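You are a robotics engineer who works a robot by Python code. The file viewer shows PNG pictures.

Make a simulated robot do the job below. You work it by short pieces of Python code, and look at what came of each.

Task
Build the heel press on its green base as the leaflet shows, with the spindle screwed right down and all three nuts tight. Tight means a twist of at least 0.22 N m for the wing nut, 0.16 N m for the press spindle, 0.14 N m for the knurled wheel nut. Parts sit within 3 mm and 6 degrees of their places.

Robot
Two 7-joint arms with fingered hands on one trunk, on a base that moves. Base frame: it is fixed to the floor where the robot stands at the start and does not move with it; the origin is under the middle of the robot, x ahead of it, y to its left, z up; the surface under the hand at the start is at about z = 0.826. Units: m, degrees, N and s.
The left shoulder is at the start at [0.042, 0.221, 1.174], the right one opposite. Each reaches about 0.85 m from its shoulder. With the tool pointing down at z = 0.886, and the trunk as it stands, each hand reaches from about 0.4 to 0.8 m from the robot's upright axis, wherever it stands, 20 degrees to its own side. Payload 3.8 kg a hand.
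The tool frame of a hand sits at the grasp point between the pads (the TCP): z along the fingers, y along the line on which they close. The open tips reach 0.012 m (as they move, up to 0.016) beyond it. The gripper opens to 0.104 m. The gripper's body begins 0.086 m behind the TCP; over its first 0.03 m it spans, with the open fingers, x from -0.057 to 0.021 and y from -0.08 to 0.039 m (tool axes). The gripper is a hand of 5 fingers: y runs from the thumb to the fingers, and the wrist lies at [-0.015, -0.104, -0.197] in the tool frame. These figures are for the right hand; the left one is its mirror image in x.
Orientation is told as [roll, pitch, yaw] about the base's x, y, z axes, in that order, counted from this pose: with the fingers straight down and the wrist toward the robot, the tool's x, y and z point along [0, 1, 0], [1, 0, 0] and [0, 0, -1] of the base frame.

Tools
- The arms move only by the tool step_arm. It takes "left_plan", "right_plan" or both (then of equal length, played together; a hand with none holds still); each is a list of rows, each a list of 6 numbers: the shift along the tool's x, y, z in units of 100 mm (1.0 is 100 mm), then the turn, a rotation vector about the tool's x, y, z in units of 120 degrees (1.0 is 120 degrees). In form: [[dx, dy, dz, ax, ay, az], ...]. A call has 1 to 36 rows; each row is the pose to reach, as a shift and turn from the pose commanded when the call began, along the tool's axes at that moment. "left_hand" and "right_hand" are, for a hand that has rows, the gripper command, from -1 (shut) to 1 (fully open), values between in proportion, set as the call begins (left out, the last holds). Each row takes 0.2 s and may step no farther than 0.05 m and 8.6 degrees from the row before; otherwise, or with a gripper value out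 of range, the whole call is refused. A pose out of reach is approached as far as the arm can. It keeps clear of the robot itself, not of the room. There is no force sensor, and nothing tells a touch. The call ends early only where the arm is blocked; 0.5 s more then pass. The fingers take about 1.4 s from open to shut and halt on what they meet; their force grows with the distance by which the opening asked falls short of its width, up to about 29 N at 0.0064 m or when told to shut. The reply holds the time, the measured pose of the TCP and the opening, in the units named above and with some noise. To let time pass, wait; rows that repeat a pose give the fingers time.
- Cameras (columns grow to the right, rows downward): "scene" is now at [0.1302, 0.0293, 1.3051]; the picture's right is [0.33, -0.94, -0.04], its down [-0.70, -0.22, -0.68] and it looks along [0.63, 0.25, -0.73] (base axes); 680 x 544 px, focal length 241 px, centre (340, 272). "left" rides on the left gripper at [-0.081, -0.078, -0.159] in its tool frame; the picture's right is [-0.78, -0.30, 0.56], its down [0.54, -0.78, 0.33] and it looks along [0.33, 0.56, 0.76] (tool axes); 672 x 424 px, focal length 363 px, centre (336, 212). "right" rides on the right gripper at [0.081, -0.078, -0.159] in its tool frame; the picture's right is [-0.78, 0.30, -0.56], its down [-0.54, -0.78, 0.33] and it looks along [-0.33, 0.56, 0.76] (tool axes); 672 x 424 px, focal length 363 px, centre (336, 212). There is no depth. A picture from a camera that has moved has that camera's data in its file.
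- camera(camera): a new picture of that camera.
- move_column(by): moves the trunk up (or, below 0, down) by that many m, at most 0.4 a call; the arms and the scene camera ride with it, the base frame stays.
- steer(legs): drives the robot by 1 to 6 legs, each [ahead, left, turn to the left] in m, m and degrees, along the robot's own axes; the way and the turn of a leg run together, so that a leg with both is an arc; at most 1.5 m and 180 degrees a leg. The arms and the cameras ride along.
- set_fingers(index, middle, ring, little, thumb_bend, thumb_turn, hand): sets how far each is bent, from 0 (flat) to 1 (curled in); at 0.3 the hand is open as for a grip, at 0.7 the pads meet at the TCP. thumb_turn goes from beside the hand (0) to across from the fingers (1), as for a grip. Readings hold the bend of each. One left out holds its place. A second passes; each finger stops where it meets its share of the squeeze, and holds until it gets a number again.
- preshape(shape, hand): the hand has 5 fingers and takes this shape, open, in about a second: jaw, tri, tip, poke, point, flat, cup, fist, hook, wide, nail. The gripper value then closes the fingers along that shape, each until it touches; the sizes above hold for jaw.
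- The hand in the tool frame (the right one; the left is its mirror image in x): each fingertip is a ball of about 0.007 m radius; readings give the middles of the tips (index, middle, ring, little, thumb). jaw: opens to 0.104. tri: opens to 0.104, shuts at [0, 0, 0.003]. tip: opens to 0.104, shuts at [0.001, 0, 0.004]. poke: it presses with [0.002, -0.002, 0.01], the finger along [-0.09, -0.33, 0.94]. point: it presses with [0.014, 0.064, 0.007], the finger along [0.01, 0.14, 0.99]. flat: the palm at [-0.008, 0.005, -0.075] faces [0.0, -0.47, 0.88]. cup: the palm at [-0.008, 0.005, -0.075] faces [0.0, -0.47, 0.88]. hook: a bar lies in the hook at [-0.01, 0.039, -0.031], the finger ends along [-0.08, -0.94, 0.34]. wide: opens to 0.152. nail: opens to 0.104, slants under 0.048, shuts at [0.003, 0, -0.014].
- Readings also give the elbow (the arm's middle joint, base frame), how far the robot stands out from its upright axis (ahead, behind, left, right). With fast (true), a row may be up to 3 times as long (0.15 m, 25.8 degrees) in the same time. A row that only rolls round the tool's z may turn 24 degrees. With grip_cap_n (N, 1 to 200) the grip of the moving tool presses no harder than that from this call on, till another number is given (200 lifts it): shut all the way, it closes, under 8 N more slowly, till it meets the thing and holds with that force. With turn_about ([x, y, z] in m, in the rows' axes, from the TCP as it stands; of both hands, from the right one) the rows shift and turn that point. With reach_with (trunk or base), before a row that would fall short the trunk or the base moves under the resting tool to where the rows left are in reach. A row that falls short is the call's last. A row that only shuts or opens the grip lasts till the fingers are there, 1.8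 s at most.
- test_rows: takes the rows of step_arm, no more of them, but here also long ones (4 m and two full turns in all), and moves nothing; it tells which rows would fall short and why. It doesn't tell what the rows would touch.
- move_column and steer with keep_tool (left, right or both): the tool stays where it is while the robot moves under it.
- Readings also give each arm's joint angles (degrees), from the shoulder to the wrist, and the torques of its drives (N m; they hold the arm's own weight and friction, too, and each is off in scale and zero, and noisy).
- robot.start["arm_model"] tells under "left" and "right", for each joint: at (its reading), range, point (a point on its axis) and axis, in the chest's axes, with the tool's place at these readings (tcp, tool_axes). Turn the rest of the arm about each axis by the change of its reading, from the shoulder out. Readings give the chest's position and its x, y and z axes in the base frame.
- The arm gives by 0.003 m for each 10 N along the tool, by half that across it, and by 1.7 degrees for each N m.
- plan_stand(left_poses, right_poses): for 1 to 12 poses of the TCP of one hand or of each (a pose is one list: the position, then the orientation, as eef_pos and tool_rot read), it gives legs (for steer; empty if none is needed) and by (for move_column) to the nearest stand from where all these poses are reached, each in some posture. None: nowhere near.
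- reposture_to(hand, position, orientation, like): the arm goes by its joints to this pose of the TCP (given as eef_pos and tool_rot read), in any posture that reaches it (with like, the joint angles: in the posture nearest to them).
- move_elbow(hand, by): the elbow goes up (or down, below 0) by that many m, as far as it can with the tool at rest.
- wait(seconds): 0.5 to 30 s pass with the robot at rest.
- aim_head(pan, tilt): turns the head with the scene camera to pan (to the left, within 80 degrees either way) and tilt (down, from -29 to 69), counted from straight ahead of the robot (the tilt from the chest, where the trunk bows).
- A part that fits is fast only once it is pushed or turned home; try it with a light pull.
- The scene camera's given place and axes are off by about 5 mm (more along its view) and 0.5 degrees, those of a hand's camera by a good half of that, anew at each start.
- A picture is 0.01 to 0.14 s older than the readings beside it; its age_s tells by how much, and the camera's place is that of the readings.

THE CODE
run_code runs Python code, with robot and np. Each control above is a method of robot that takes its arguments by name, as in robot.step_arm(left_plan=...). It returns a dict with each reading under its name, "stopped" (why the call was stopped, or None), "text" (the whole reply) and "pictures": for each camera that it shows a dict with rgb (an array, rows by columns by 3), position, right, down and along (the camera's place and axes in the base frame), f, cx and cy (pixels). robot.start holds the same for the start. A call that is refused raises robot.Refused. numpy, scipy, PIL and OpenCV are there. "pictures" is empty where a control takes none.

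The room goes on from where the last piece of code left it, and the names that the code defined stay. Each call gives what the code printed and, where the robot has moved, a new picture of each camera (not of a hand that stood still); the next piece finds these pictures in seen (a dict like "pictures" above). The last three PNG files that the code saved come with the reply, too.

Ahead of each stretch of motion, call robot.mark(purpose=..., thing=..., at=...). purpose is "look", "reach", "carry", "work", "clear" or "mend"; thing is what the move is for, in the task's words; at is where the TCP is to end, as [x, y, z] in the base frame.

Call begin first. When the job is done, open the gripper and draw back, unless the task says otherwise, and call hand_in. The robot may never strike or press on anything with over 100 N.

Request:
begin()

```text
The code runs in /workdir/runs/start0.
t: 0.0
left_eef_pos: [0.3855, 0.4227, 1.2027]
left_tool_rot: [0.0, -0.1, 0.0]
left_width: 0.1036
left_shape: jaw
left_bend: [0.3, 0.3, 0.3, 0.3, 0.3, 0.97]
left_fingertips: [[-0.0059, 0.0581, 0.0037], [0.0104, 0.0588, 0.0032], [0.0283, 0.0597, -0.0002], [0.0428, 0.0571, -0.019], [0.0007, -0.0589, 0.0014]]
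left_joint angles: [11.2, 83.4, 41.8, 112.8, 88.4, -100.8, 18.6]
left_joint torques: [6.72, 11.94, 6.7, -1.03, -0.13, 0.7, 0.09]
left_elbow: [0.0626, 0.5114, 1.1597]
right_eef_pos: [0.5966, 0.0038, 1.175]
right_tool_rot: [-0.1, 0.1, 0.0]
right_width: 0.1037
right_shape: jaw
right_bend: [0.3, 0.3, 0.3, 0.3, 0.3, 0.97]
right_fingertips: [[0.0062, 0.0579, 0.0035], [-0.0109, 0.0586, 0.0047], [-0.0281, 0.0595, -0.0003], [-0.0428, 0.0575, -0.0183], [-0.0001, -0.059, 0.0023]]
right_joint angles: [106.6, 13.1, -69.5, 72.7, -119.1, 94.3, -126.3]
right_joint torques: [25.3, 0.31, 9.43, 0.49, -0.59, -0.43, 0.17]
right_elbow: [0.3276, -0.2624, 1.2362]
trunk travel left (down, up): [-0.25, 0.206]
robot x, y, heading: [-0.002, 0.0007, 0.1]
stands out: [0.673, 0.316, 0.577, 0.337]
chest position: [0.0039, 0.0005, 1.1775]
chest axes: [[0.9936, 0.0, -0.113], [0.0, 1.0, -0.0001], [0.113, 0.0001, 0.9936]]
head pan, tilt: [19.5, 40.9]
at 0 s; pictures: scene, right, left
```

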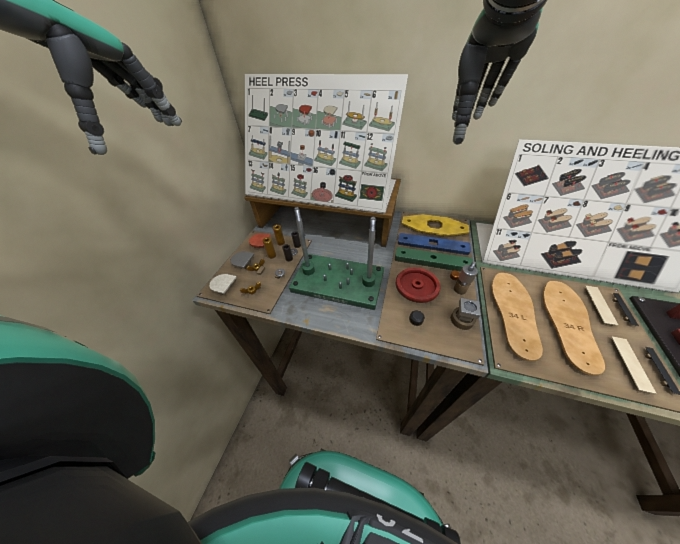

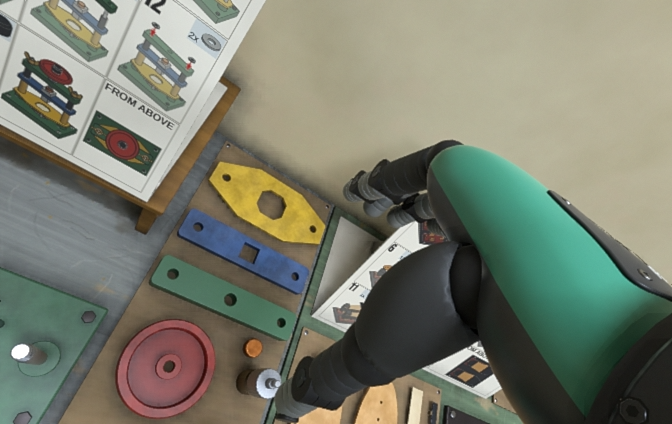

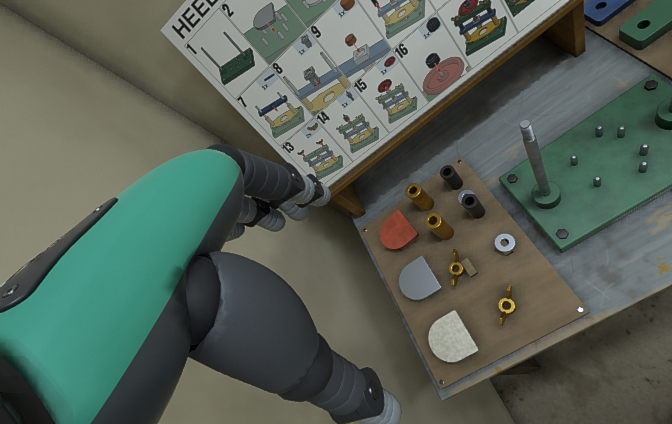

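```python
import numpy as np, cv2, os
from PIL import Image
print(os.getcwd())
S=robot.start
print(S.keys())
for k,p in S['pictures'].items():
    print(k,{a:b for a,b in p.items() if a!='rgb'})
def crop(p,x0,y0,x1,y1,s,name):
    rgb=p['rgb'] if isinstance(p,dict) else p
    im=Image.fromarray(np.asarray(rgb).astype(np.uint8)[y0:y1,x0:x1]).resize((int((x1-x0)*s),int((y1-y0)*s)),Image.BICUBIC)
    im.save(name)
P=S['pictures']
crop(P['scene'],235,65,415,225,6,'a.png')
crop(P['scene'],190,200,500,380,4,'b.png')
crop(P['left'],150,0,600,220,3,'c.png')
print(S['arm_model'])
```

```text
/workdir/runs/start0
dict_keys(['stopped', 'text', 't', 'left_eef_pos', 'left_tool_rot', 'left_width', 'left_shape', 'left_bend', 'left_fingertips', 'left_joint angles', 'left_joint torques', 'left_elbow', 'right_eef_pos', 'right_tool_rot', 'right_width', 'right_shape', 'right_bend', 'right_fingertips', 'right_joint angles', 'right_joint torques', 'right_elbow', 'trunk travel left (down, up)', 'robot x, y, heading', 'stands out', 'chest position', 'chest axes', 'head pan, tilt', 'pictures', 'arm_model'])
scene {'position': array([0.1302, 0.0293, 1.3051]), 'right': array([ 0.3324, -0.9424, -0.0377]), 'down': array([-0.698 , -0.2189, -0.6818]), 'along': array([ 0.6343,  0.2529, -0.7305]), 'f': 241.1, 'cx': 340.0, 'cy': 272.0, 'age_s': 0.054}
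right {'position': array([0.5196, 0.0837, 1.3355]), 'right': array([ 0.2959, -0.7753,  0.5581]), 'down': array([-0.7767, -0.5353, -0.3318]), 'along': array([ 0.556 , -0.3354, -0.7606]), 'f': 363.3, 'cx': 336.0, 'cy': 212.0, 'age_s': 0.051}
left {'position': array([0.307 , 0.3415, 1.3611]), 'right': array([-0.2961, -0.776 , -0.557 ]), 'down': array([-0.7774,  0.5346, -0.3314]), 'along': array([ 0.5549,  0.3349, -0.7614]), 'f': 363.3, 'cx': 336.0, 'cy': 212.0, 'age_s': 0.027}
{'left': {'at': [11.23, 83.39, 41.8, 112.82, 88.45, -100.79, 18.65], 'range': [[-66.0, 170.0], [-23.0, 147.0], [-147.0, 147.0], [2.0, 144.0], [-164.0, 164.0], [-115.0, 115.0], [-172.0, 172.0]], 'point': [[0.0397, 0.1519, 0.0003], [0.0397, 0.221, 0.0003], [0.0417, 0.308, -0.0096], [0.0641, 0.5133, -0.0092], [0.1289, 0.5082, 0.0783], [0.2507, 0.4381, 0.2515], [0.2886, 0.4381, 0.2116]], 'axis': [[0.0, -1.0, -0.0001], [0.9808, 0.0, 0.195], [-0.0224, -0.9934, 0.1128], [0.7982, -0.0857, -0.5963], [-0.5462, 0.3146, -0.7763], [-0.2325, -0.9473, -0.2204], [-0.6882, 0.0001, 0.7255]], 'slides': [False, False, False, False, False, False, False], 'tcp': [0.3768, 0.4231, 0.0673], 'tool_axes': [[0.0005, 1.0, 0.0003], [0.9936, -0.0005, 0.113], [0.113, 0.0002, -0.9936]]}, 'right': {'at': [106.56, 13.14, -69.49, 72.7, -119.07, 94.33, -126.35], 'range': [[-66.0, 170.0], [-23.0, 147.0], [-147.0, 147.0], [2.0, 144.0], [-164.0, 164.0], [-115.0, 115.0], [-172.0, 172.0]], 'point': [[0.0397, -0.1522, 0.0002], [0.0397, -0.2212, 0.0002], [0.1215, -0.2412, 0.0245], [0.3153, -0.2607, 0.0931], [0.3803, -0.1908, 0.1458], [0.4644, -0.0117, 0.2487], [0.5022, -0.0117, 0.2088]], 'axis': [[0.0, -1.0, -0.0001], [0.2853, 0.0001, -0.9584], [0.9333, -0.2273, 0.2778], [-0.3436, -0.3412, 0.8749], [0.377, 0.8032, 0.4613], [-0.5849, 0.5926, -0.5538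], [0.6877, 0.0002, -0.726]], 'slides': [False, False, False, False, False, False, False], 'tcp': [0.5904, 0.0034, 0.0644], 'tool_axes': [[-0.0002, 1.0, 0.0001], [0.9937, 0.0002, 0.1123], [0.1123, 0.0002, -0.9937]]}}
at 0 s; pictures: a.png, b.png, c.png
```

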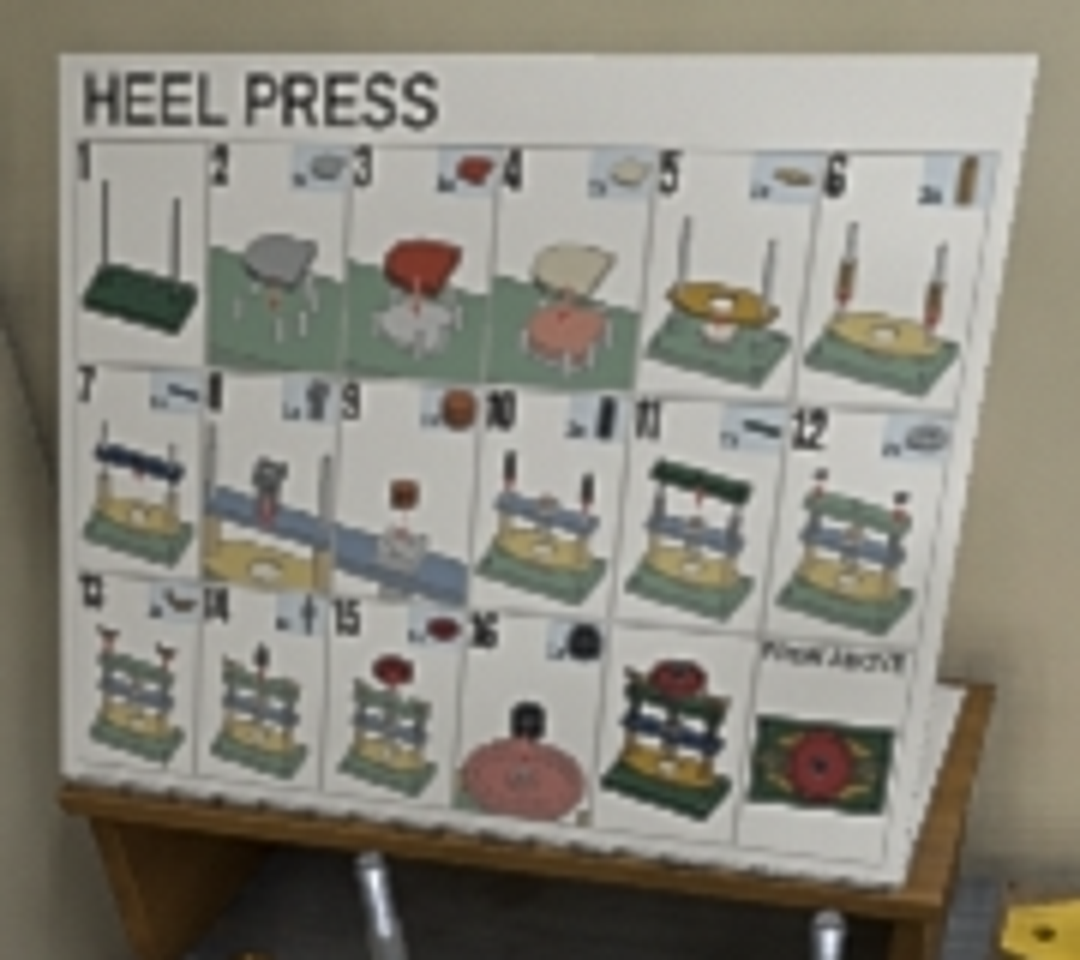

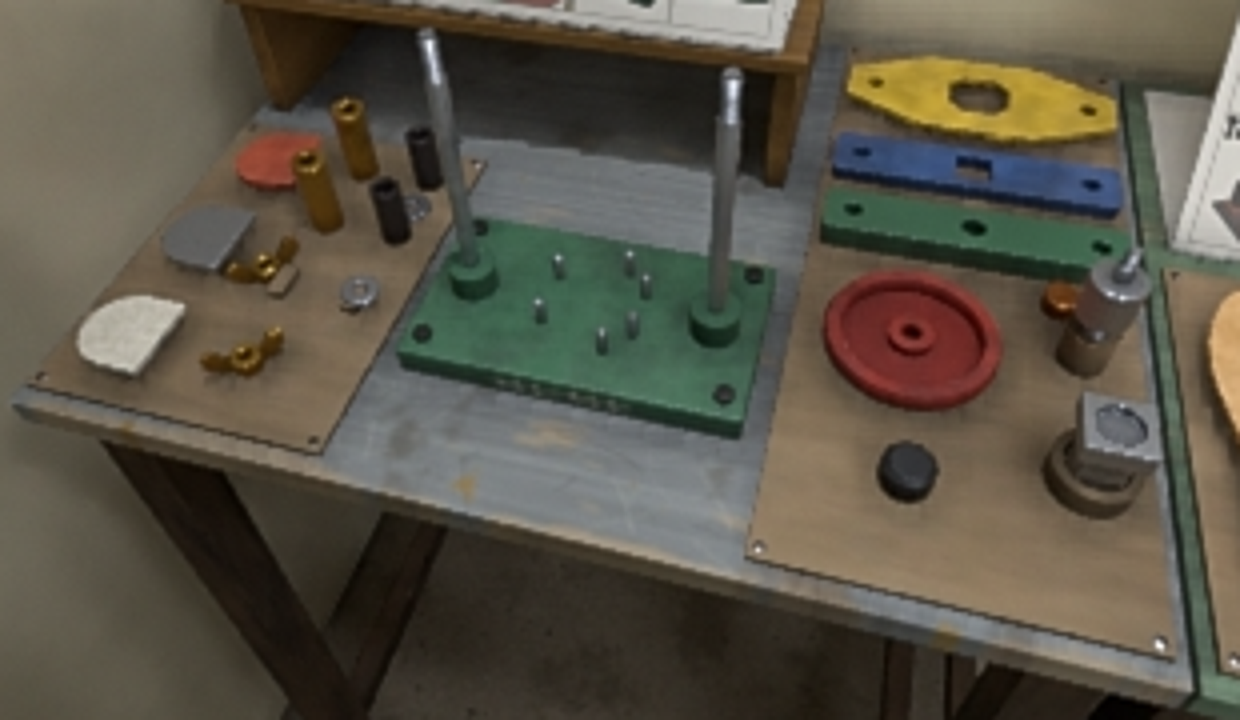

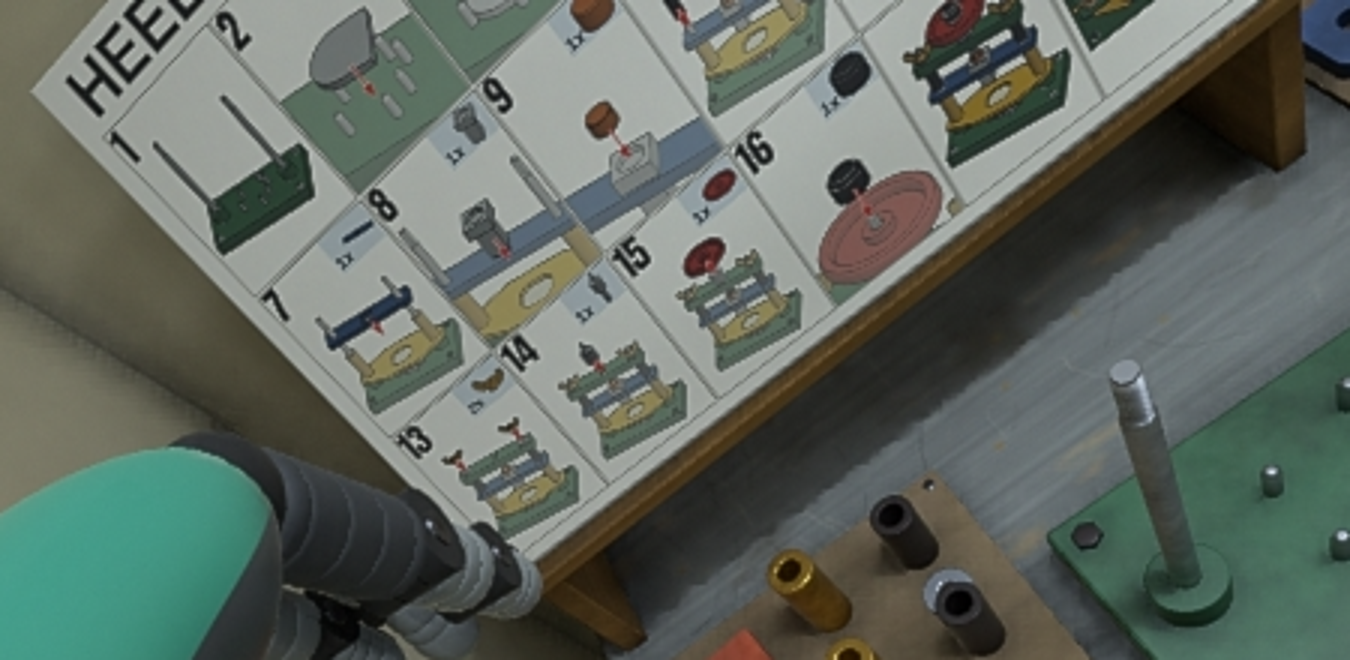

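```python
import pickle
from scipy.spatial.transform import Rotation as Rot
def avgpic(cam,n=6):
    ps=[robot.camera(camera=cam)['pictures'][cam] for i in range(n)]
    p=dict(ps[-1]); p['rgb']=np.mean([q['rgb'].astype(np.float32) for q in ps],0)
    for k in ['position','right','down','along']:
        p[k]=np.mean([q[k] for q in ps],0)
    return p
r=robot.camera(camera='scene'); print(r.keys()); print(r['text'])
A={c:avgpic(c,8) for c in ['scene','left','right']}
for c in A: print(c,{a:b for a,b in A[c].items() if a!='rgb'})
def ray(p,u,v):
    d=p['along']+p['right']*(u-p['cx'])/p['f']+p['down']*(v-p['cy'])/p['f']
    return p['position'],d/np.linalg.norm(d)
def onz(p,u,v,z):
    o,d=ray(p,u,v); return o+d*(z-o[2])/d[2]
def proj(p,X):
    X=np.asarray(X,float); d=X-p['position']
    z=d@p['along']
    return np.stack([p['cx']+p['f']*(d@p['right'])/z,p['cy']+p['f']*(d@p['down'])/z],-1)
def tri(obs):
    M=np.zeros((3,3));b=np.zeros(3)
    for p,u,v in obs:
        o,d=ray(p,u,v); Q=np.eye(3)-np.outer(d,d); M+=Q;b+=Q@o
    X=np.linalg.solve(M,b)
    return X,[np.round(proj(p,X)-[u,v],1) for p,u,v in obs]
def zoom(p,x0,y0,x1,y1,s,name=None,step=10,gamma=1.0,marks=None):
    rgb=np.asarray(p['rgb'],np.float32)
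    W=int((x1-x0)*s);H=int((y1-y0)*s)
    mx,my=np.meshgrid(x0+np.arange(W,dtype=np.float32)/s,y0+np.arange(H,dtype=np.float32)/s)
    im=cv2.remap(rgb,mx,my,cv2.INTER_CUBIC)
    im=(255*np.clip(im/255,0,1)**gamma).astype(np.uint8).copy()
    for x in range(int(np.ceil(x0/step))*step,int(x1),step):
        X=int((x-x0)*s); cv2.line(im,(X,0),(X,8),(255,255,0),1); cv2.putText(im,str(x),(X-10,20),0,0.36,(255,255,0),1)
    for y in range(int(np.ceil(y0/step))*step,int(y1),step):
        Y=int((y-y0)*s); cv2.line(im,(0,Y),(8,Y),(255,255,0),1); cv2.putText(im,str(y),(10,Y+4),0,0.36,(255,255,0),1)
    if marks is not None:
        for m in marks:
            m=np.asarray(m,float)
            if m.ndim==1:
                uv=proj(p,m); cv2.drawMarker(im,(int(round((uv[0]-x0)*s)),int(round((uv[1]-y0)*s))),(255,0,255),cv2.MARKER_CROSS,10,1)
            else:
                uv=proj(p,m); pts=np.round((uv-[x0,y0])*s*16).astype(np.int32); cv2.polylines(im,[pts],False,(0,255,255),1,cv2.LINE_AA,4)
    if name: Image.fromarray(im).save(name)
    return im
zoom(A['left'],370,130,672,400,4,'a.png',gamma=0.7)
zoom(A['right'],0,140,340,424,4,'b.png',gamma=0.8)
zoom(A['scene'],190,195,500,380,4.5,'c.png',gamma=0.8)
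```

```text
dict_keys(['stopped', 'text', 'taken', 'pictures'])
taken
scene {'position': array([0.1302, 0.0293, 1.3051]), 'right': array([ 0.3324, -0.9424, -0.0377]), 'down': array([-0.698 , -0.2189, -0.6818]), 'along': array([ 0.6343,  0.2529, -0.7305]), 'f': 241.1, 'cx': 340.0, 'cy': 272.0, 'age_s': 0.054}
left {'position': array([0.307 , 0.3415, 1.3611]), 'right': array([-0.2961, -0.776 , -0.557 ]), 'down': array([-0.7774,  0.5346, -0.3314]), 'along': array([ 0.5549,  0.3349, -0.7614]), 'f': 363.3, 'cx': 336.0, 'cy': 212.0, 'age_s': 0.027}
right {'position': array([0.5196, 0.0837, 1.3355]), 'right': array([ 0.2959, -0.7753,  0.5581]), 'down': array([-0.7767, -0.5353, -0.3318]), 'along': array([ 0.556 , -0.3354, -0.7606]), 'f': 363.3, 'cx': 336.0, 'cy': 212.0, 'age_s': 0.051}
at 0 s; pictures: a.png, b.png, c.png
```

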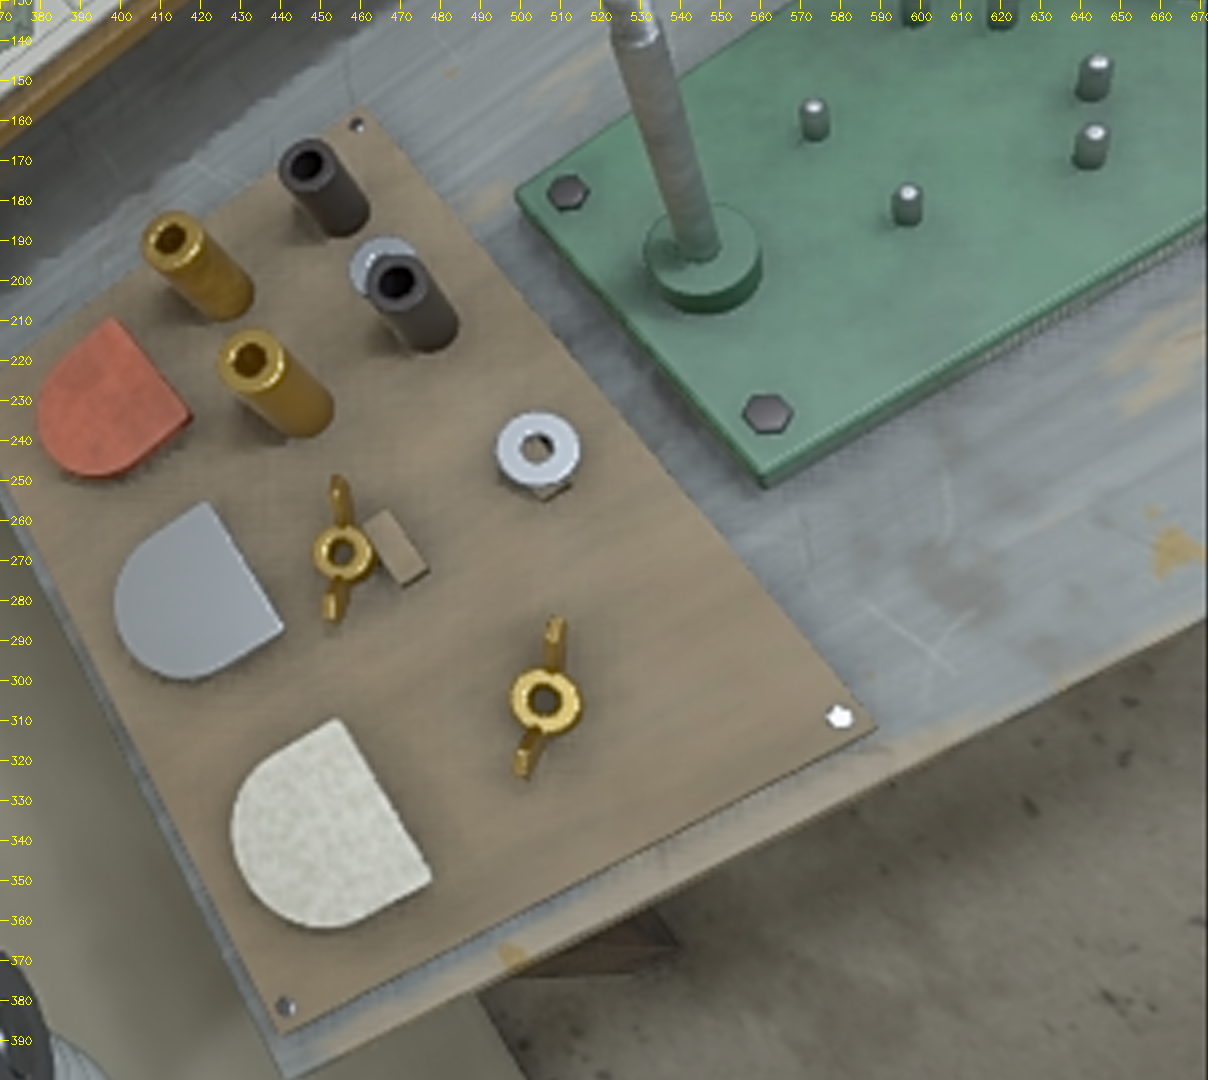

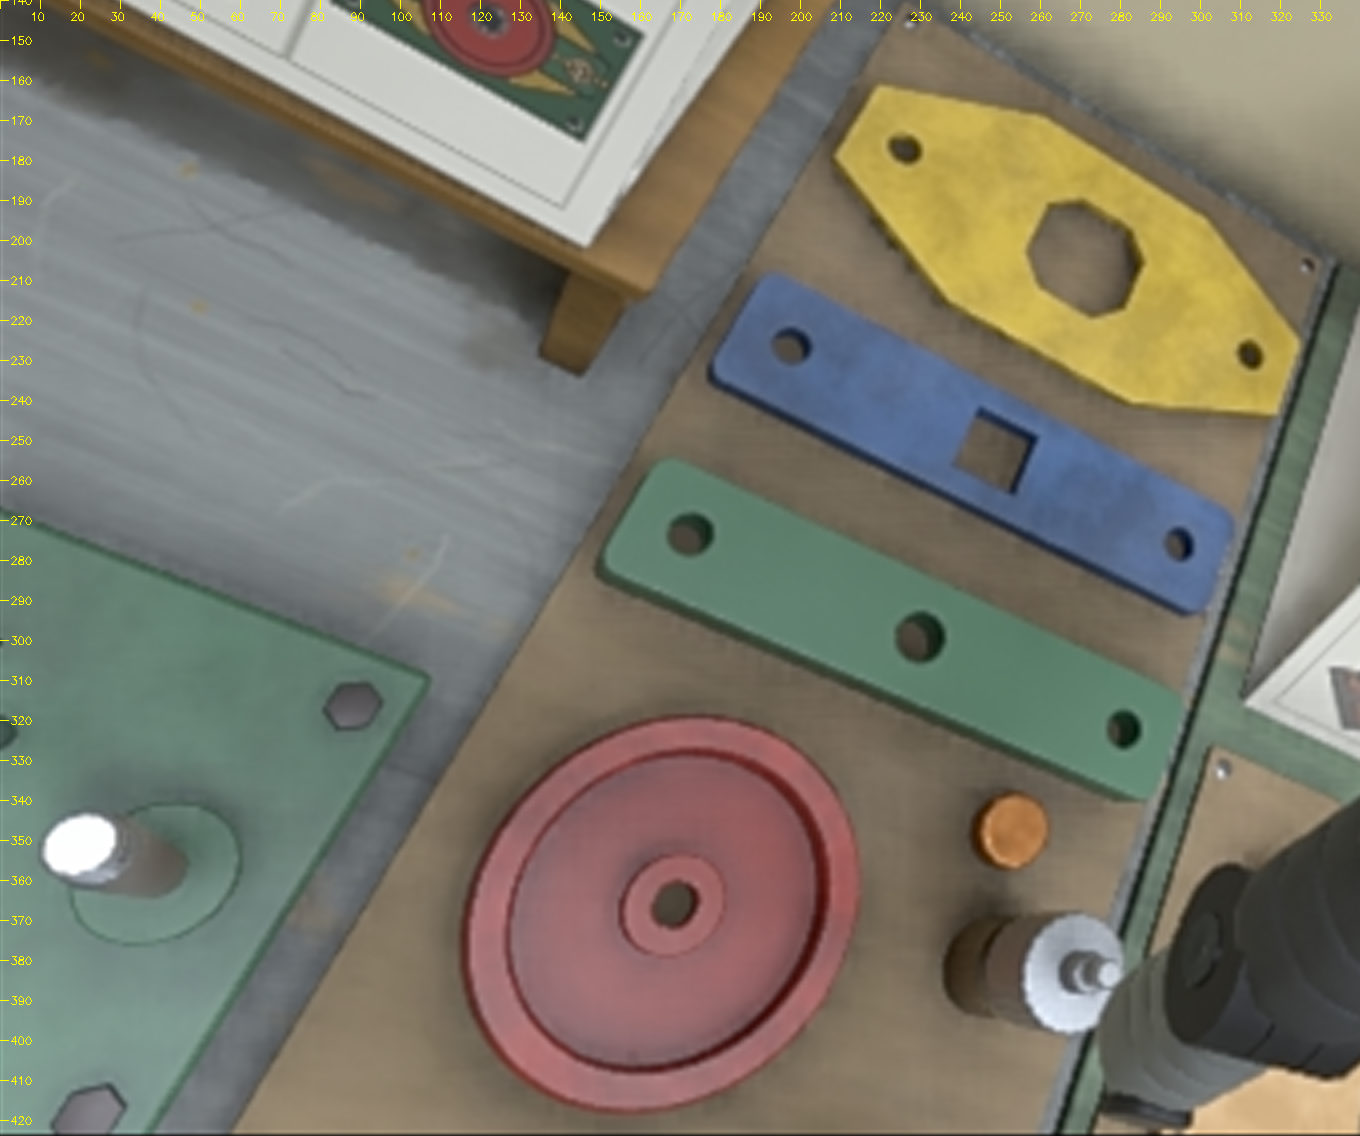

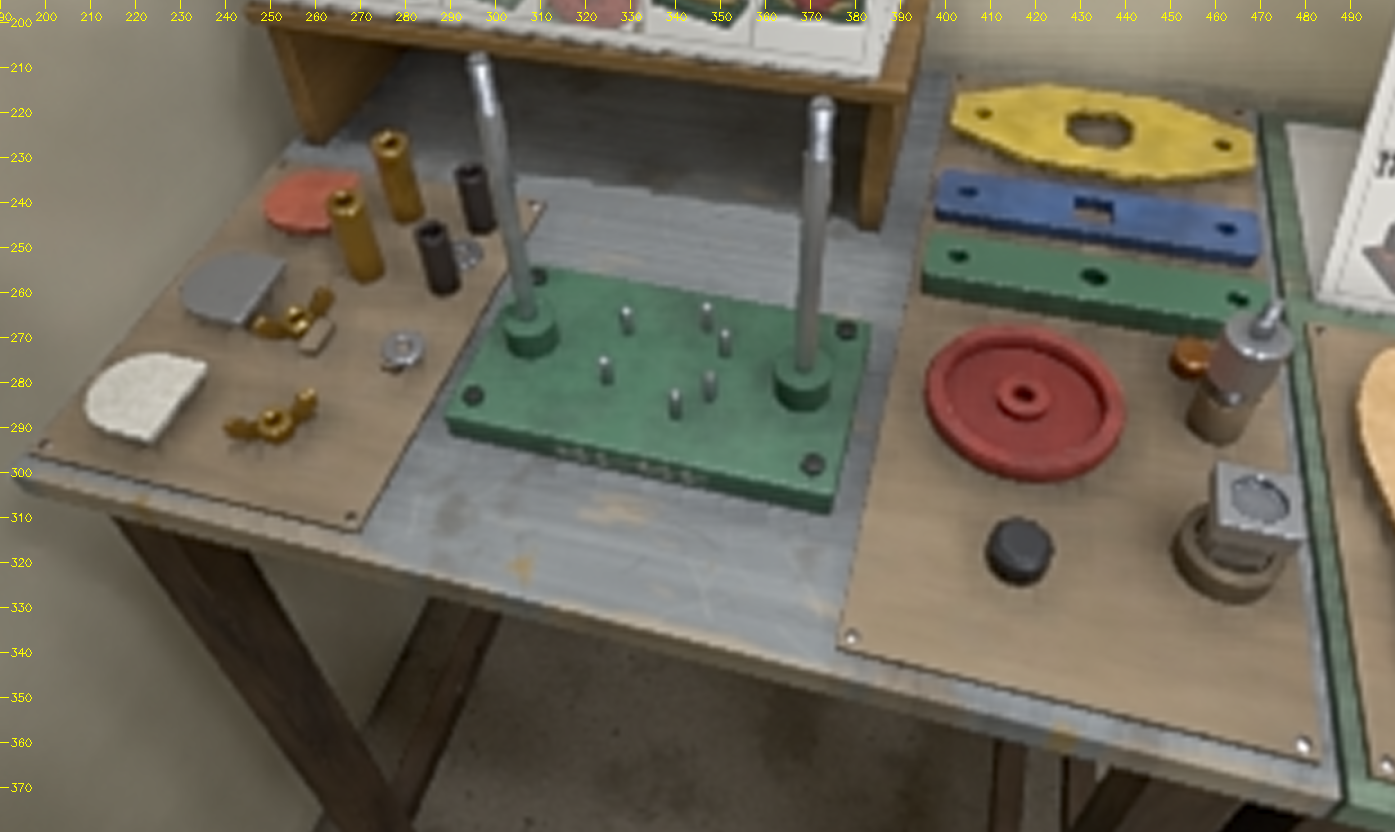

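```python
sc,Lc,Rc=A['scene'],A['left'],A['right']
def zs(x,y): return (190+x/4.5,195+y/4.5)
def zl(x,y): return (370+x/4,130+y/4)
def zr(x,y): return (0+x/4,140+y/4)
feats={
'boltFL':[(sc,*zs(538,276)),(Lc,*zl(568,191))],
'boltNL':[(sc,*zs(473,395)),(Lc,*zl(768,413))],
'boltFR':[(sc,*zs(846,329)),(Rc,*zr(353,705))],
'boltNR':[(sc,*zs(813,464)),(Rc,*zr(89,1112))],
'postR':[(sc,*zs(822,103)),(Rc,*zr(80,846))],
'postL':[(sc,*zs(479,58)),(Lc,150+1126/3,375/3)],
'pin1':[(sc,*zs(627,312)),(Lc,*zl(814,106))],
'pin2':[(sc,*zs(604,362)),(Lc,*zl(908,192))],
'pin3':[(sc,*zs(675,396)),(Lc,*zl(1095,132))],
'pin4':[(sc,*zs(710,377)),(Lc,*zl(1099,62))],
'brass1':[(sc,*zs(390,143)),(Lc,*zl(171,239))],
'brass2':[(sc,*zs(346,201)),(Lc,*zl(250,359))],
'black1':[(sc,*zs(471,173)),(Lc,*zl(307,164))],
'black2':[(sc,*zs(432,231)),(Lc,*zl(396,282))],
'washer1':[(sc,*zs(403,348)),(Lc,*zl(538,449))],
'washer2':[(sc,*zs(466,255)),(Lc,*zl(385,271))],
'wing1':[(sc,*zs(296,318)),(Lc,*zl(342,552))],
'wing2':[(sc,*zs(275,418)),(Lc,*zl(545,701))],
'block':[(sc,*zs(316,334)),(Lc,*zl(394,548))],
'whiteA':[(sc,*zs(208,362)),(Lc,*zl(338,717))],
'whiteB':[(sc,*zs(152,440)),(Lc,*zl(432,877))],
'greyA':[(sc,*zs(287,259)),(Lc,*zl(208,501))],
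'greyB':[(sc,*zs(243,322)),(Lc,*zl(284,627))],
'scrL1':[(sc,*zs(44,444)),(Lc,*zl(285,1006))],
'scrL2':[(sc,*zs(351,516)),(Lc,*zl(840,716))],
'scrL3':[(sc,*zs(536,206)),(Lc,*zl(358,124))],
'yelL':[(sc,*zs(984,113)),(Rc,*zr(905,149))],
'yelR':[(sc,*zs(1223,145)),(Rc,*zr(1250,354))],
'blueL':[(sc,*zs(968,191)),(Rc,*zr(791,346))],
'blueR':[(sc,*zs(1226,229)),(Rc,*zr(1179,544))],
'grL':[(sc,*zs(959,257)),(Rc,*zr(690,535))],
'grM':[(sc,*zs(1094,276)),(Rc,*zr(920,637))],
'grR':[(sc,*zs(1239,299)),(Rc,*zr(1123,729))],
'wheel':[(sc,*zs(1024,394)),(Rc,*zr(675,904))],
'copper':[(sc,*zs(1193,353)),(Rc,*zr(1012,831))],
'spinTop':[(sc,*zs(1277,303)),(Rc,*zr(1104,973))],
'spinCol':[(sc,*zs(1260,333)),(Rc,*zr(1074,973))],
}
F={}
for k,o in feats.items():
    X,res=tri(o);F[k]=X;print(k,np.round(X,4),res)
def ortho(p,z,x0,x1,y0,y1,res=0.0005,name=None,gamma=0.8,grid=0.02,marks=None):
    # picture: up = +x, left = +y
    H=int((x1-x0)/res);W=int((y1-y0)/res)
    Y,X=np.meshgrid(y1-np.arange(W)*res,x1-np.arange(H)*res)
    uv=proj(p,np.stack([X,Y,np.full_like(X,z)],-1)).astype(np.float32)
    im=cv2.remap(np.asarray(p['rgb'],np.float32),uv[...,0],uv[...,1],cv2.INTER_CUBIC)
    im=(255*np.clip(im/255,0,1)**gamma).astype(np.uint8).copy()
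    if grid:
        for x in np.arange(np.ceil(x0/grid)*grid,x1,grid):
            r=int(round((x1-x)/res)); cv2.line(im,(0,r),(8,r),(255,255,0),1); cv2.putText(im,'%.3f'%x,(10,r+4),0,0.36,(255,255,0),1)
        for y in np.arange(np.ceil(y0/grid)*grid,y1,grid):
            c=int(round((y1-y)/res)); cv2.line(im,(c,0),(c,8),(255,255,0),1); cv2.putText(im,'%.3f'%y,(c-16,20),0,0.36,(255,255,0),1)
    if marks is not None:
        for m in marks:
            m=np.asarray(m,float)
            if m.ndim==1: cv2.drawMarker(im,(int(round((y1-m[1])/res)),int(round((x1-m[0])/res))),(255,0,255),cv2.MARKER_CROSS,10,1)
            else:
                pts=np.round(np.stack([(y1-m[:,1])/res,(x1-m[:,0])/res],1)*16).astype(np.int32); cv2.polylines(im,[pts],False,(0,255,255),1,cv2.LINE_AA,4)
    if name: Image.fromarray(im).save(name)
    return im
ortho(sc,0.83,0.36,0.82,-0.2,0.5,0.0005,'a.png',grid=0.04)
zoom(Lc,150,0,540,210,3.6,'b.png',gamma=0.7,step=50)
zoom(Rc,0,0,260,210,5,'c.png',gamma=0.9,step=50)
```

```text
boltFL [0.5612 0.2926 0.8416] [array([-0.6,  0.6]), array([-0. , -1.7])]
boltNL [0.4587 0.2865 0.8436] [array([-0.8,  0.7]), array([-0. , -2.2])]
boltFR [0.5717 0.0985 0.8461] [array([-0.3, -0.1]), array([0.9, 0.3])]
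boltNR [0.4718 0.0928 0.845 ] [array([-0.6, -0.1]), array([1.7, 0.3])]
postR [0.5199 0.1118 1.0336] [array([-0.6, -0.1]), array([2.4, 0.5])]
postL [0.5093 0.2725 1.0312] [array([-1. ,  1.1]), array([ 0. , -3.6])]
pin1 [0.5342 0.221  0.8572] [array([-0.6,  0.6]), array([ 0.1, -1.8])]
pin2 [0.4936 0.2189 0.8576] [array([-0.6,  0.5]), array([ 0.1, -1.6])]
pin3 [0.4822 0.1729 0.8573] [array([-0.6,  0.6]), array([ 0.1, -1.8])]
pin4 [0.5    0.159  0.8581] [array([-0.6,  0.7]), array([ 0.1, -2. ])]
brass1 [0.612  0.4175 0.8807] [array([-0.7,  0.7]), array([-0.1, -1.9])]
brass2 [0.5504 0.4135 0.8813] [array([-0.8,  0.6]), array([-0., -2.])]
black1 [0.6147 0.3614 0.867 ] [array([-0.6,  0.5]), array([-0. , -1.5])]
black2 [0.5528 0.3574 0.8688] [array([-0.8,  0.7]), array([-0. , -2.2])]
washer1 [0.4873 0.35   0.8328] [array([-0.8,  0.6]), array([-0. , -1.9])]
washer2 [0.5838 0.3599 0.8206] [array([-0.9,  0.8]), array([-0. , -2.4])]
wing1 [0.4882 0.4257 0.8347] [array([-0.9,  0.6]), array([ 0., -2.])]
wing2 [0.4128 0.3908 0.8374] [array([-1.3,  0.9]), array([ 0., -3.])]
block [0.482  0.4091 0.8312] [array([-1.1,  0.7]), array([ 0. , -2.5])]
whiteA [0.4371 0.4536 0.8382] [array([-1.3,  0.8]), array([ 0.1, -2.8])]
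whiteB [0.3795 0.4509 0.8348] [array([-1.4,  0.8]), array([ 0.1, -2.9])]
greyA [0.531  0.4605 0.8365] [array([-1.1,  0.7]), array([ 0. , -2.4])]
greyB [0.4751 0.457  0.8338] [array([-1.2,  0.8]), array([ 0.1, -2.7])]
scrL1 [0.363  0.5184 0.8252] [array([-1.5,  0.7]), array([ 0.2, -2.8])]
scrL2 [0.3746 0.3208 0.826 ] [array([-1.1,  0.8]), array([-0.1, -2.6])]
scrL3 [0.6488 0.3376 0.8172] [array([-0.6,  0.6]), array([-0. , -1.8])]
yelL [0.8189 0.0551 0.8392] [array([-0.3, -0. ]), array([0.7, 0.3])]
yelR [ 0.8265 -0.1063  0.8393] [array([-0.3,  0. ]), array([0.5, 0.1])]
blueL [0.7274 0.0517 0.839 ] [array([-0.3, -0. ]), array([0.6, 0.3])]
blueR [ 0.7372 -0.1096  0.838 ] [array([-0.2,  0. ]), array([0.4, 0.1])]
grL [0.6532 0.0469 0.8454] [array([-0.5, -0. ]), array([1. , 0.4])]
grM [ 0.6575 -0.033   0.8474] [array([-0.4,  0. ]), array([0.7, 0.2])]
grR [ 0.6619 -0.1138  0.8472] [array([-0.6,  0.1]), array([1. , 0.3])]
wheel [ 0.5586 -0.0056  0.8391] [array([-0.5, -0. ]), array([1.1, 0.3])]
copper [ 0.6166 -0.0923  0.8407] [array([-0.3,  0. ]), array([0.6, 0.1])]
spinTop [ 0.5777 -0.1071  0.9214] [array([-1. ,  0.1]), array([1.7, 0.4])]
spinCol [ 0.5773 -0.1068  0.9008] [array([-0.7,  0.1]), array([1.2, 0.3])]
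at 0 s; pictures: a.png, b.png, c.png
```

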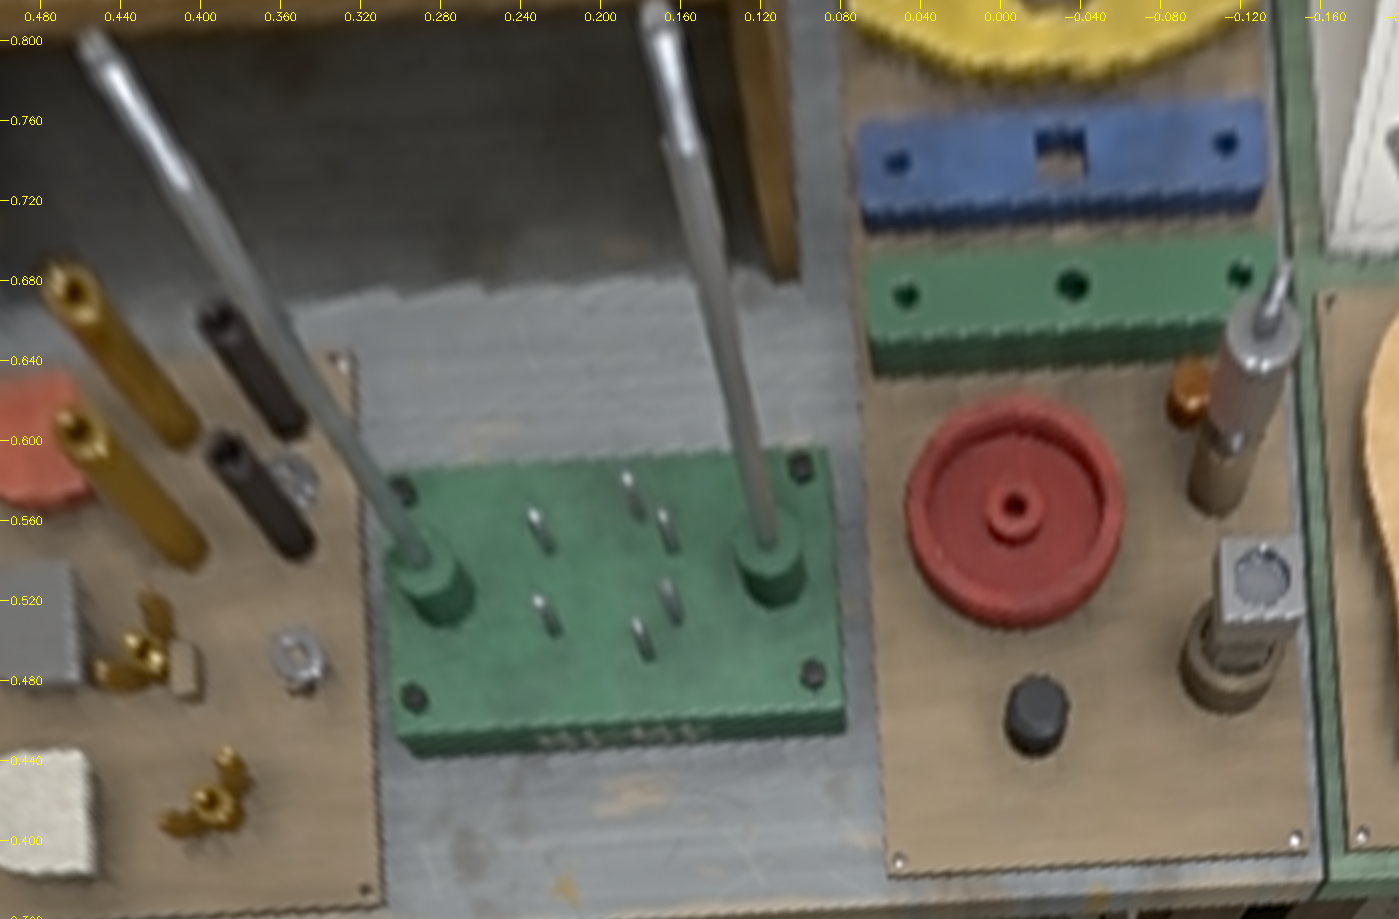

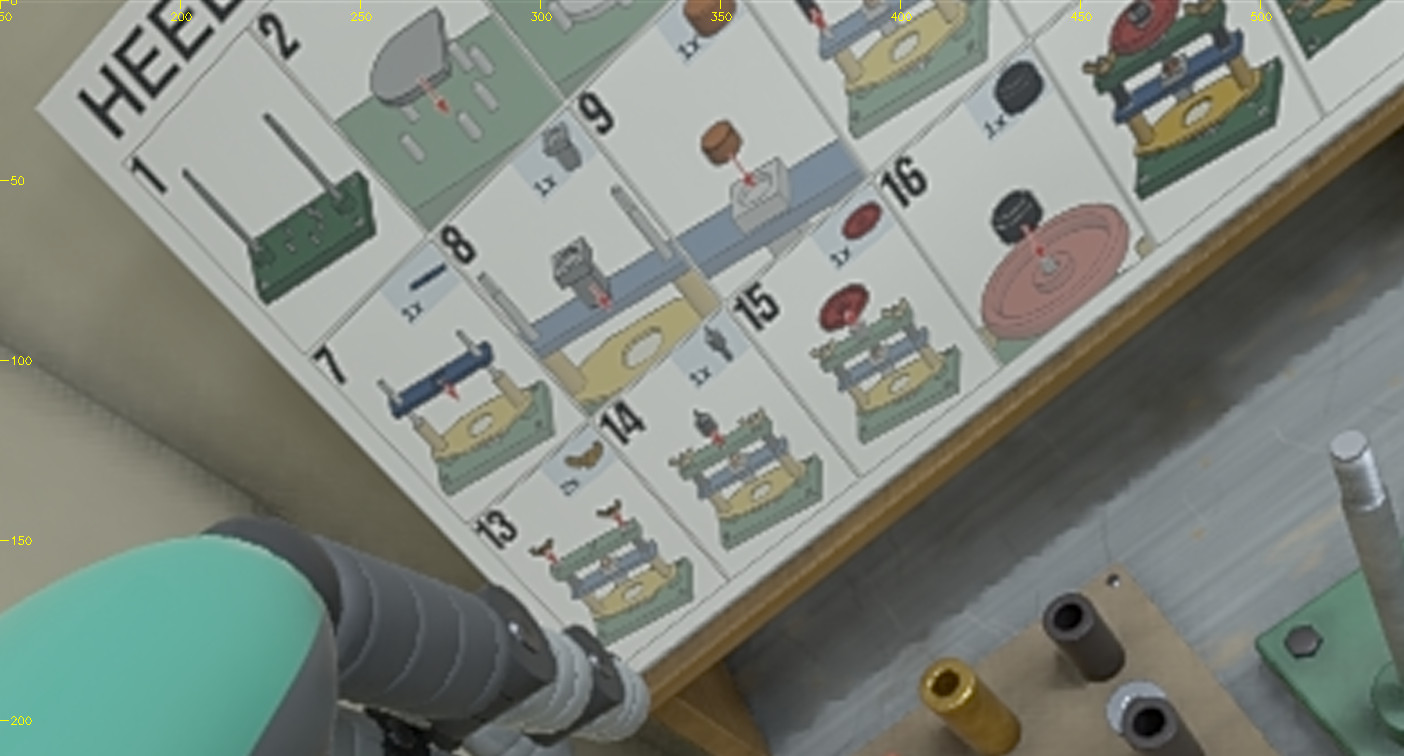

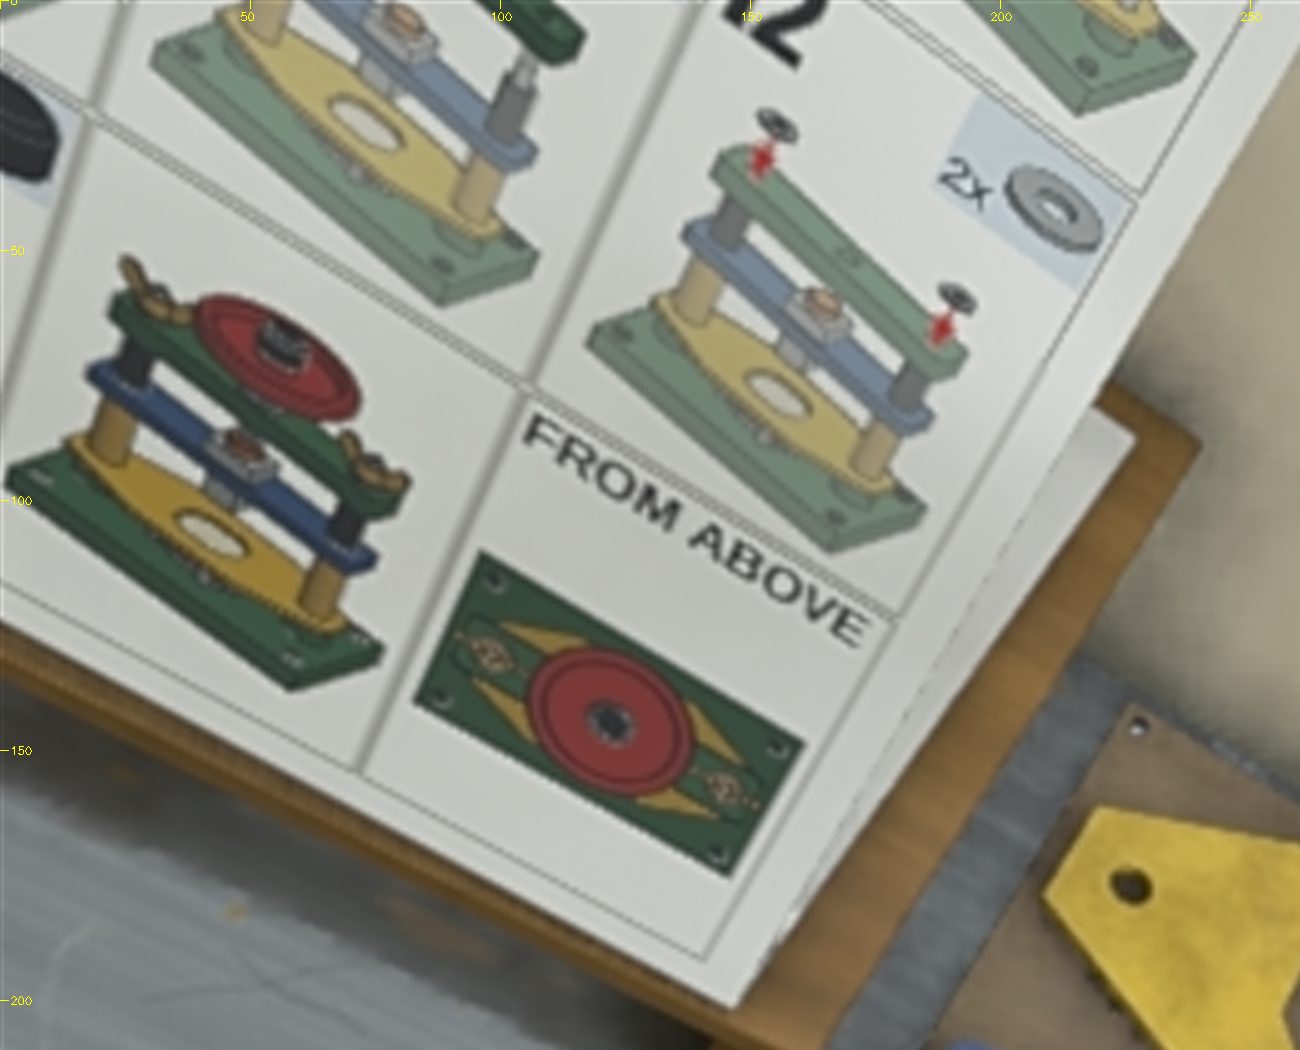

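```python
zoom(sc,100,0,400,544,2.4,'a.png',gamma=0.7,step=20)
zoom(Lc,0,0,672,424,2,'b.png',gamma=0.6,step=20)
AM=S['arm_model']
R0=np.array([[0,1,0],[1,0,0],[0,0,-1.]]).T
def RfromRPY(rpy): return Rot.from_euler('xyz',rpy,degrees=True).as_matrix()@R0
def RPYfromR(R): return Rot.from_matrix(R@R0.T).as_euler('xyz',degrees=True)
def fk(hand,q,chestp,chestR,full=False):
    m=AM[hand];R=np.eye(3);t=np.zeros(3);pts=[];axs=[]
    for i in range(7):
        a=np.array(m['axis'][i]);a=a/np.linalg.norm(a);p=np.array(m['point'][i])
        pts.append(chestp+chestR@(R@p+t));axs.append(chestR@R@a)
        Ri=Rot.from_rotvec(a*np.radians(q[i]-m['at'][i])).as_matrix()
        t=R@(p-Ri@p)+t;R=R@Ri
    P=chestp+chestR@(R@np.array(m['tcp'])+t);Rt=chestR@R@np.array(m['tool_axes']).T
    return (P,Rt,np.array(pts),np.array(axs)) if full else (P,Rt)
cp=np.array(S['chest position']);cR=np.array(S['chest axes']).T
for h in ['left','right']:
    P,Rt,pts,axs=fk(h,S[h+'_joint angles'],cp,cR,True);print(P,RPYfromR(Rt));print(np.round(pts,3)); print(np.round((pts-P)@Rt,3))
print(robot.plan_stand(left_poses=[[0.41,0.48,0.835,0,0,0],[0.61,0.42,0.87,0,0,0],[0.51,0.272,1.06,0,0,0],[0.52,0.112,1.06,0,0,0],[0.515,0.19,0.85,0,0,0]],right_poses=[[0.823,-0.025,0.835,0,0,0],[0.515,0.192,1.06,0,0,0],[0.515,0.192,0.87,0,0,0],[0.46,-0.02,0.835,0,0,0]]))
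```

```text
[0.38594874 0.42390948 1.20161234] [ 0.06655562  0.025506   -0.01724206]
[[0.043 0.152 1.173]
 [0.043 0.222 1.173]
 [0.044 0.309 1.163]
 [0.067 0.514 1.161]
 [0.141 0.509 1.241]
 [0.282 0.439 1.399]
 [0.315 0.439 1.355]]
[[-0.272 -0.342  0.028]
 [-0.203 -0.343  0.028]
 [-0.116 -0.342  0.038]
 [ 0.09  -0.319  0.041]
 [ 0.085 -0.245 -0.039]
 [ 0.015 -0.104 -0.197]
 [ 0.015 -0.071 -0.153]]
[0.59780381 0.00432847 1.17515825] [ 0.02350143 -0.03909618  0.01123007]
[[ 0.043 -0.152  1.173]
 [ 0.043 -0.221  1.173]
 [ 0.127 -0.241  1.188]
 [ 0.328 -0.26   1.235]
 [ 0.398 -0.19   1.28 ]
 [ 0.493 -0.011  1.372]
 [ 0.526 -0.011  1.328]]
[[-0.156 -0.554  0.001]
 [-0.225 -0.555  0.001]
 [-0.245 -0.47  -0.013]
 [-0.264 -0.27  -0.06 ]
 [-0.194 -0.2   -0.105]
 [-0.015 -0.105 -0.197]
 [-0.015 -0.071 -0.153]]
{'stopped': None, 'text': 'legs: [[0.15, 0.15, 0.0], [0.0, 0.0, 15.0]]\nby: 0.1', 'legs': [[0.15, 0.15, 0.0], [0.0, 0.0, 15.0]], 'by': 0.1, 'pictures': {}}
at 0 s; pictures: scene, a.png, b.png
```

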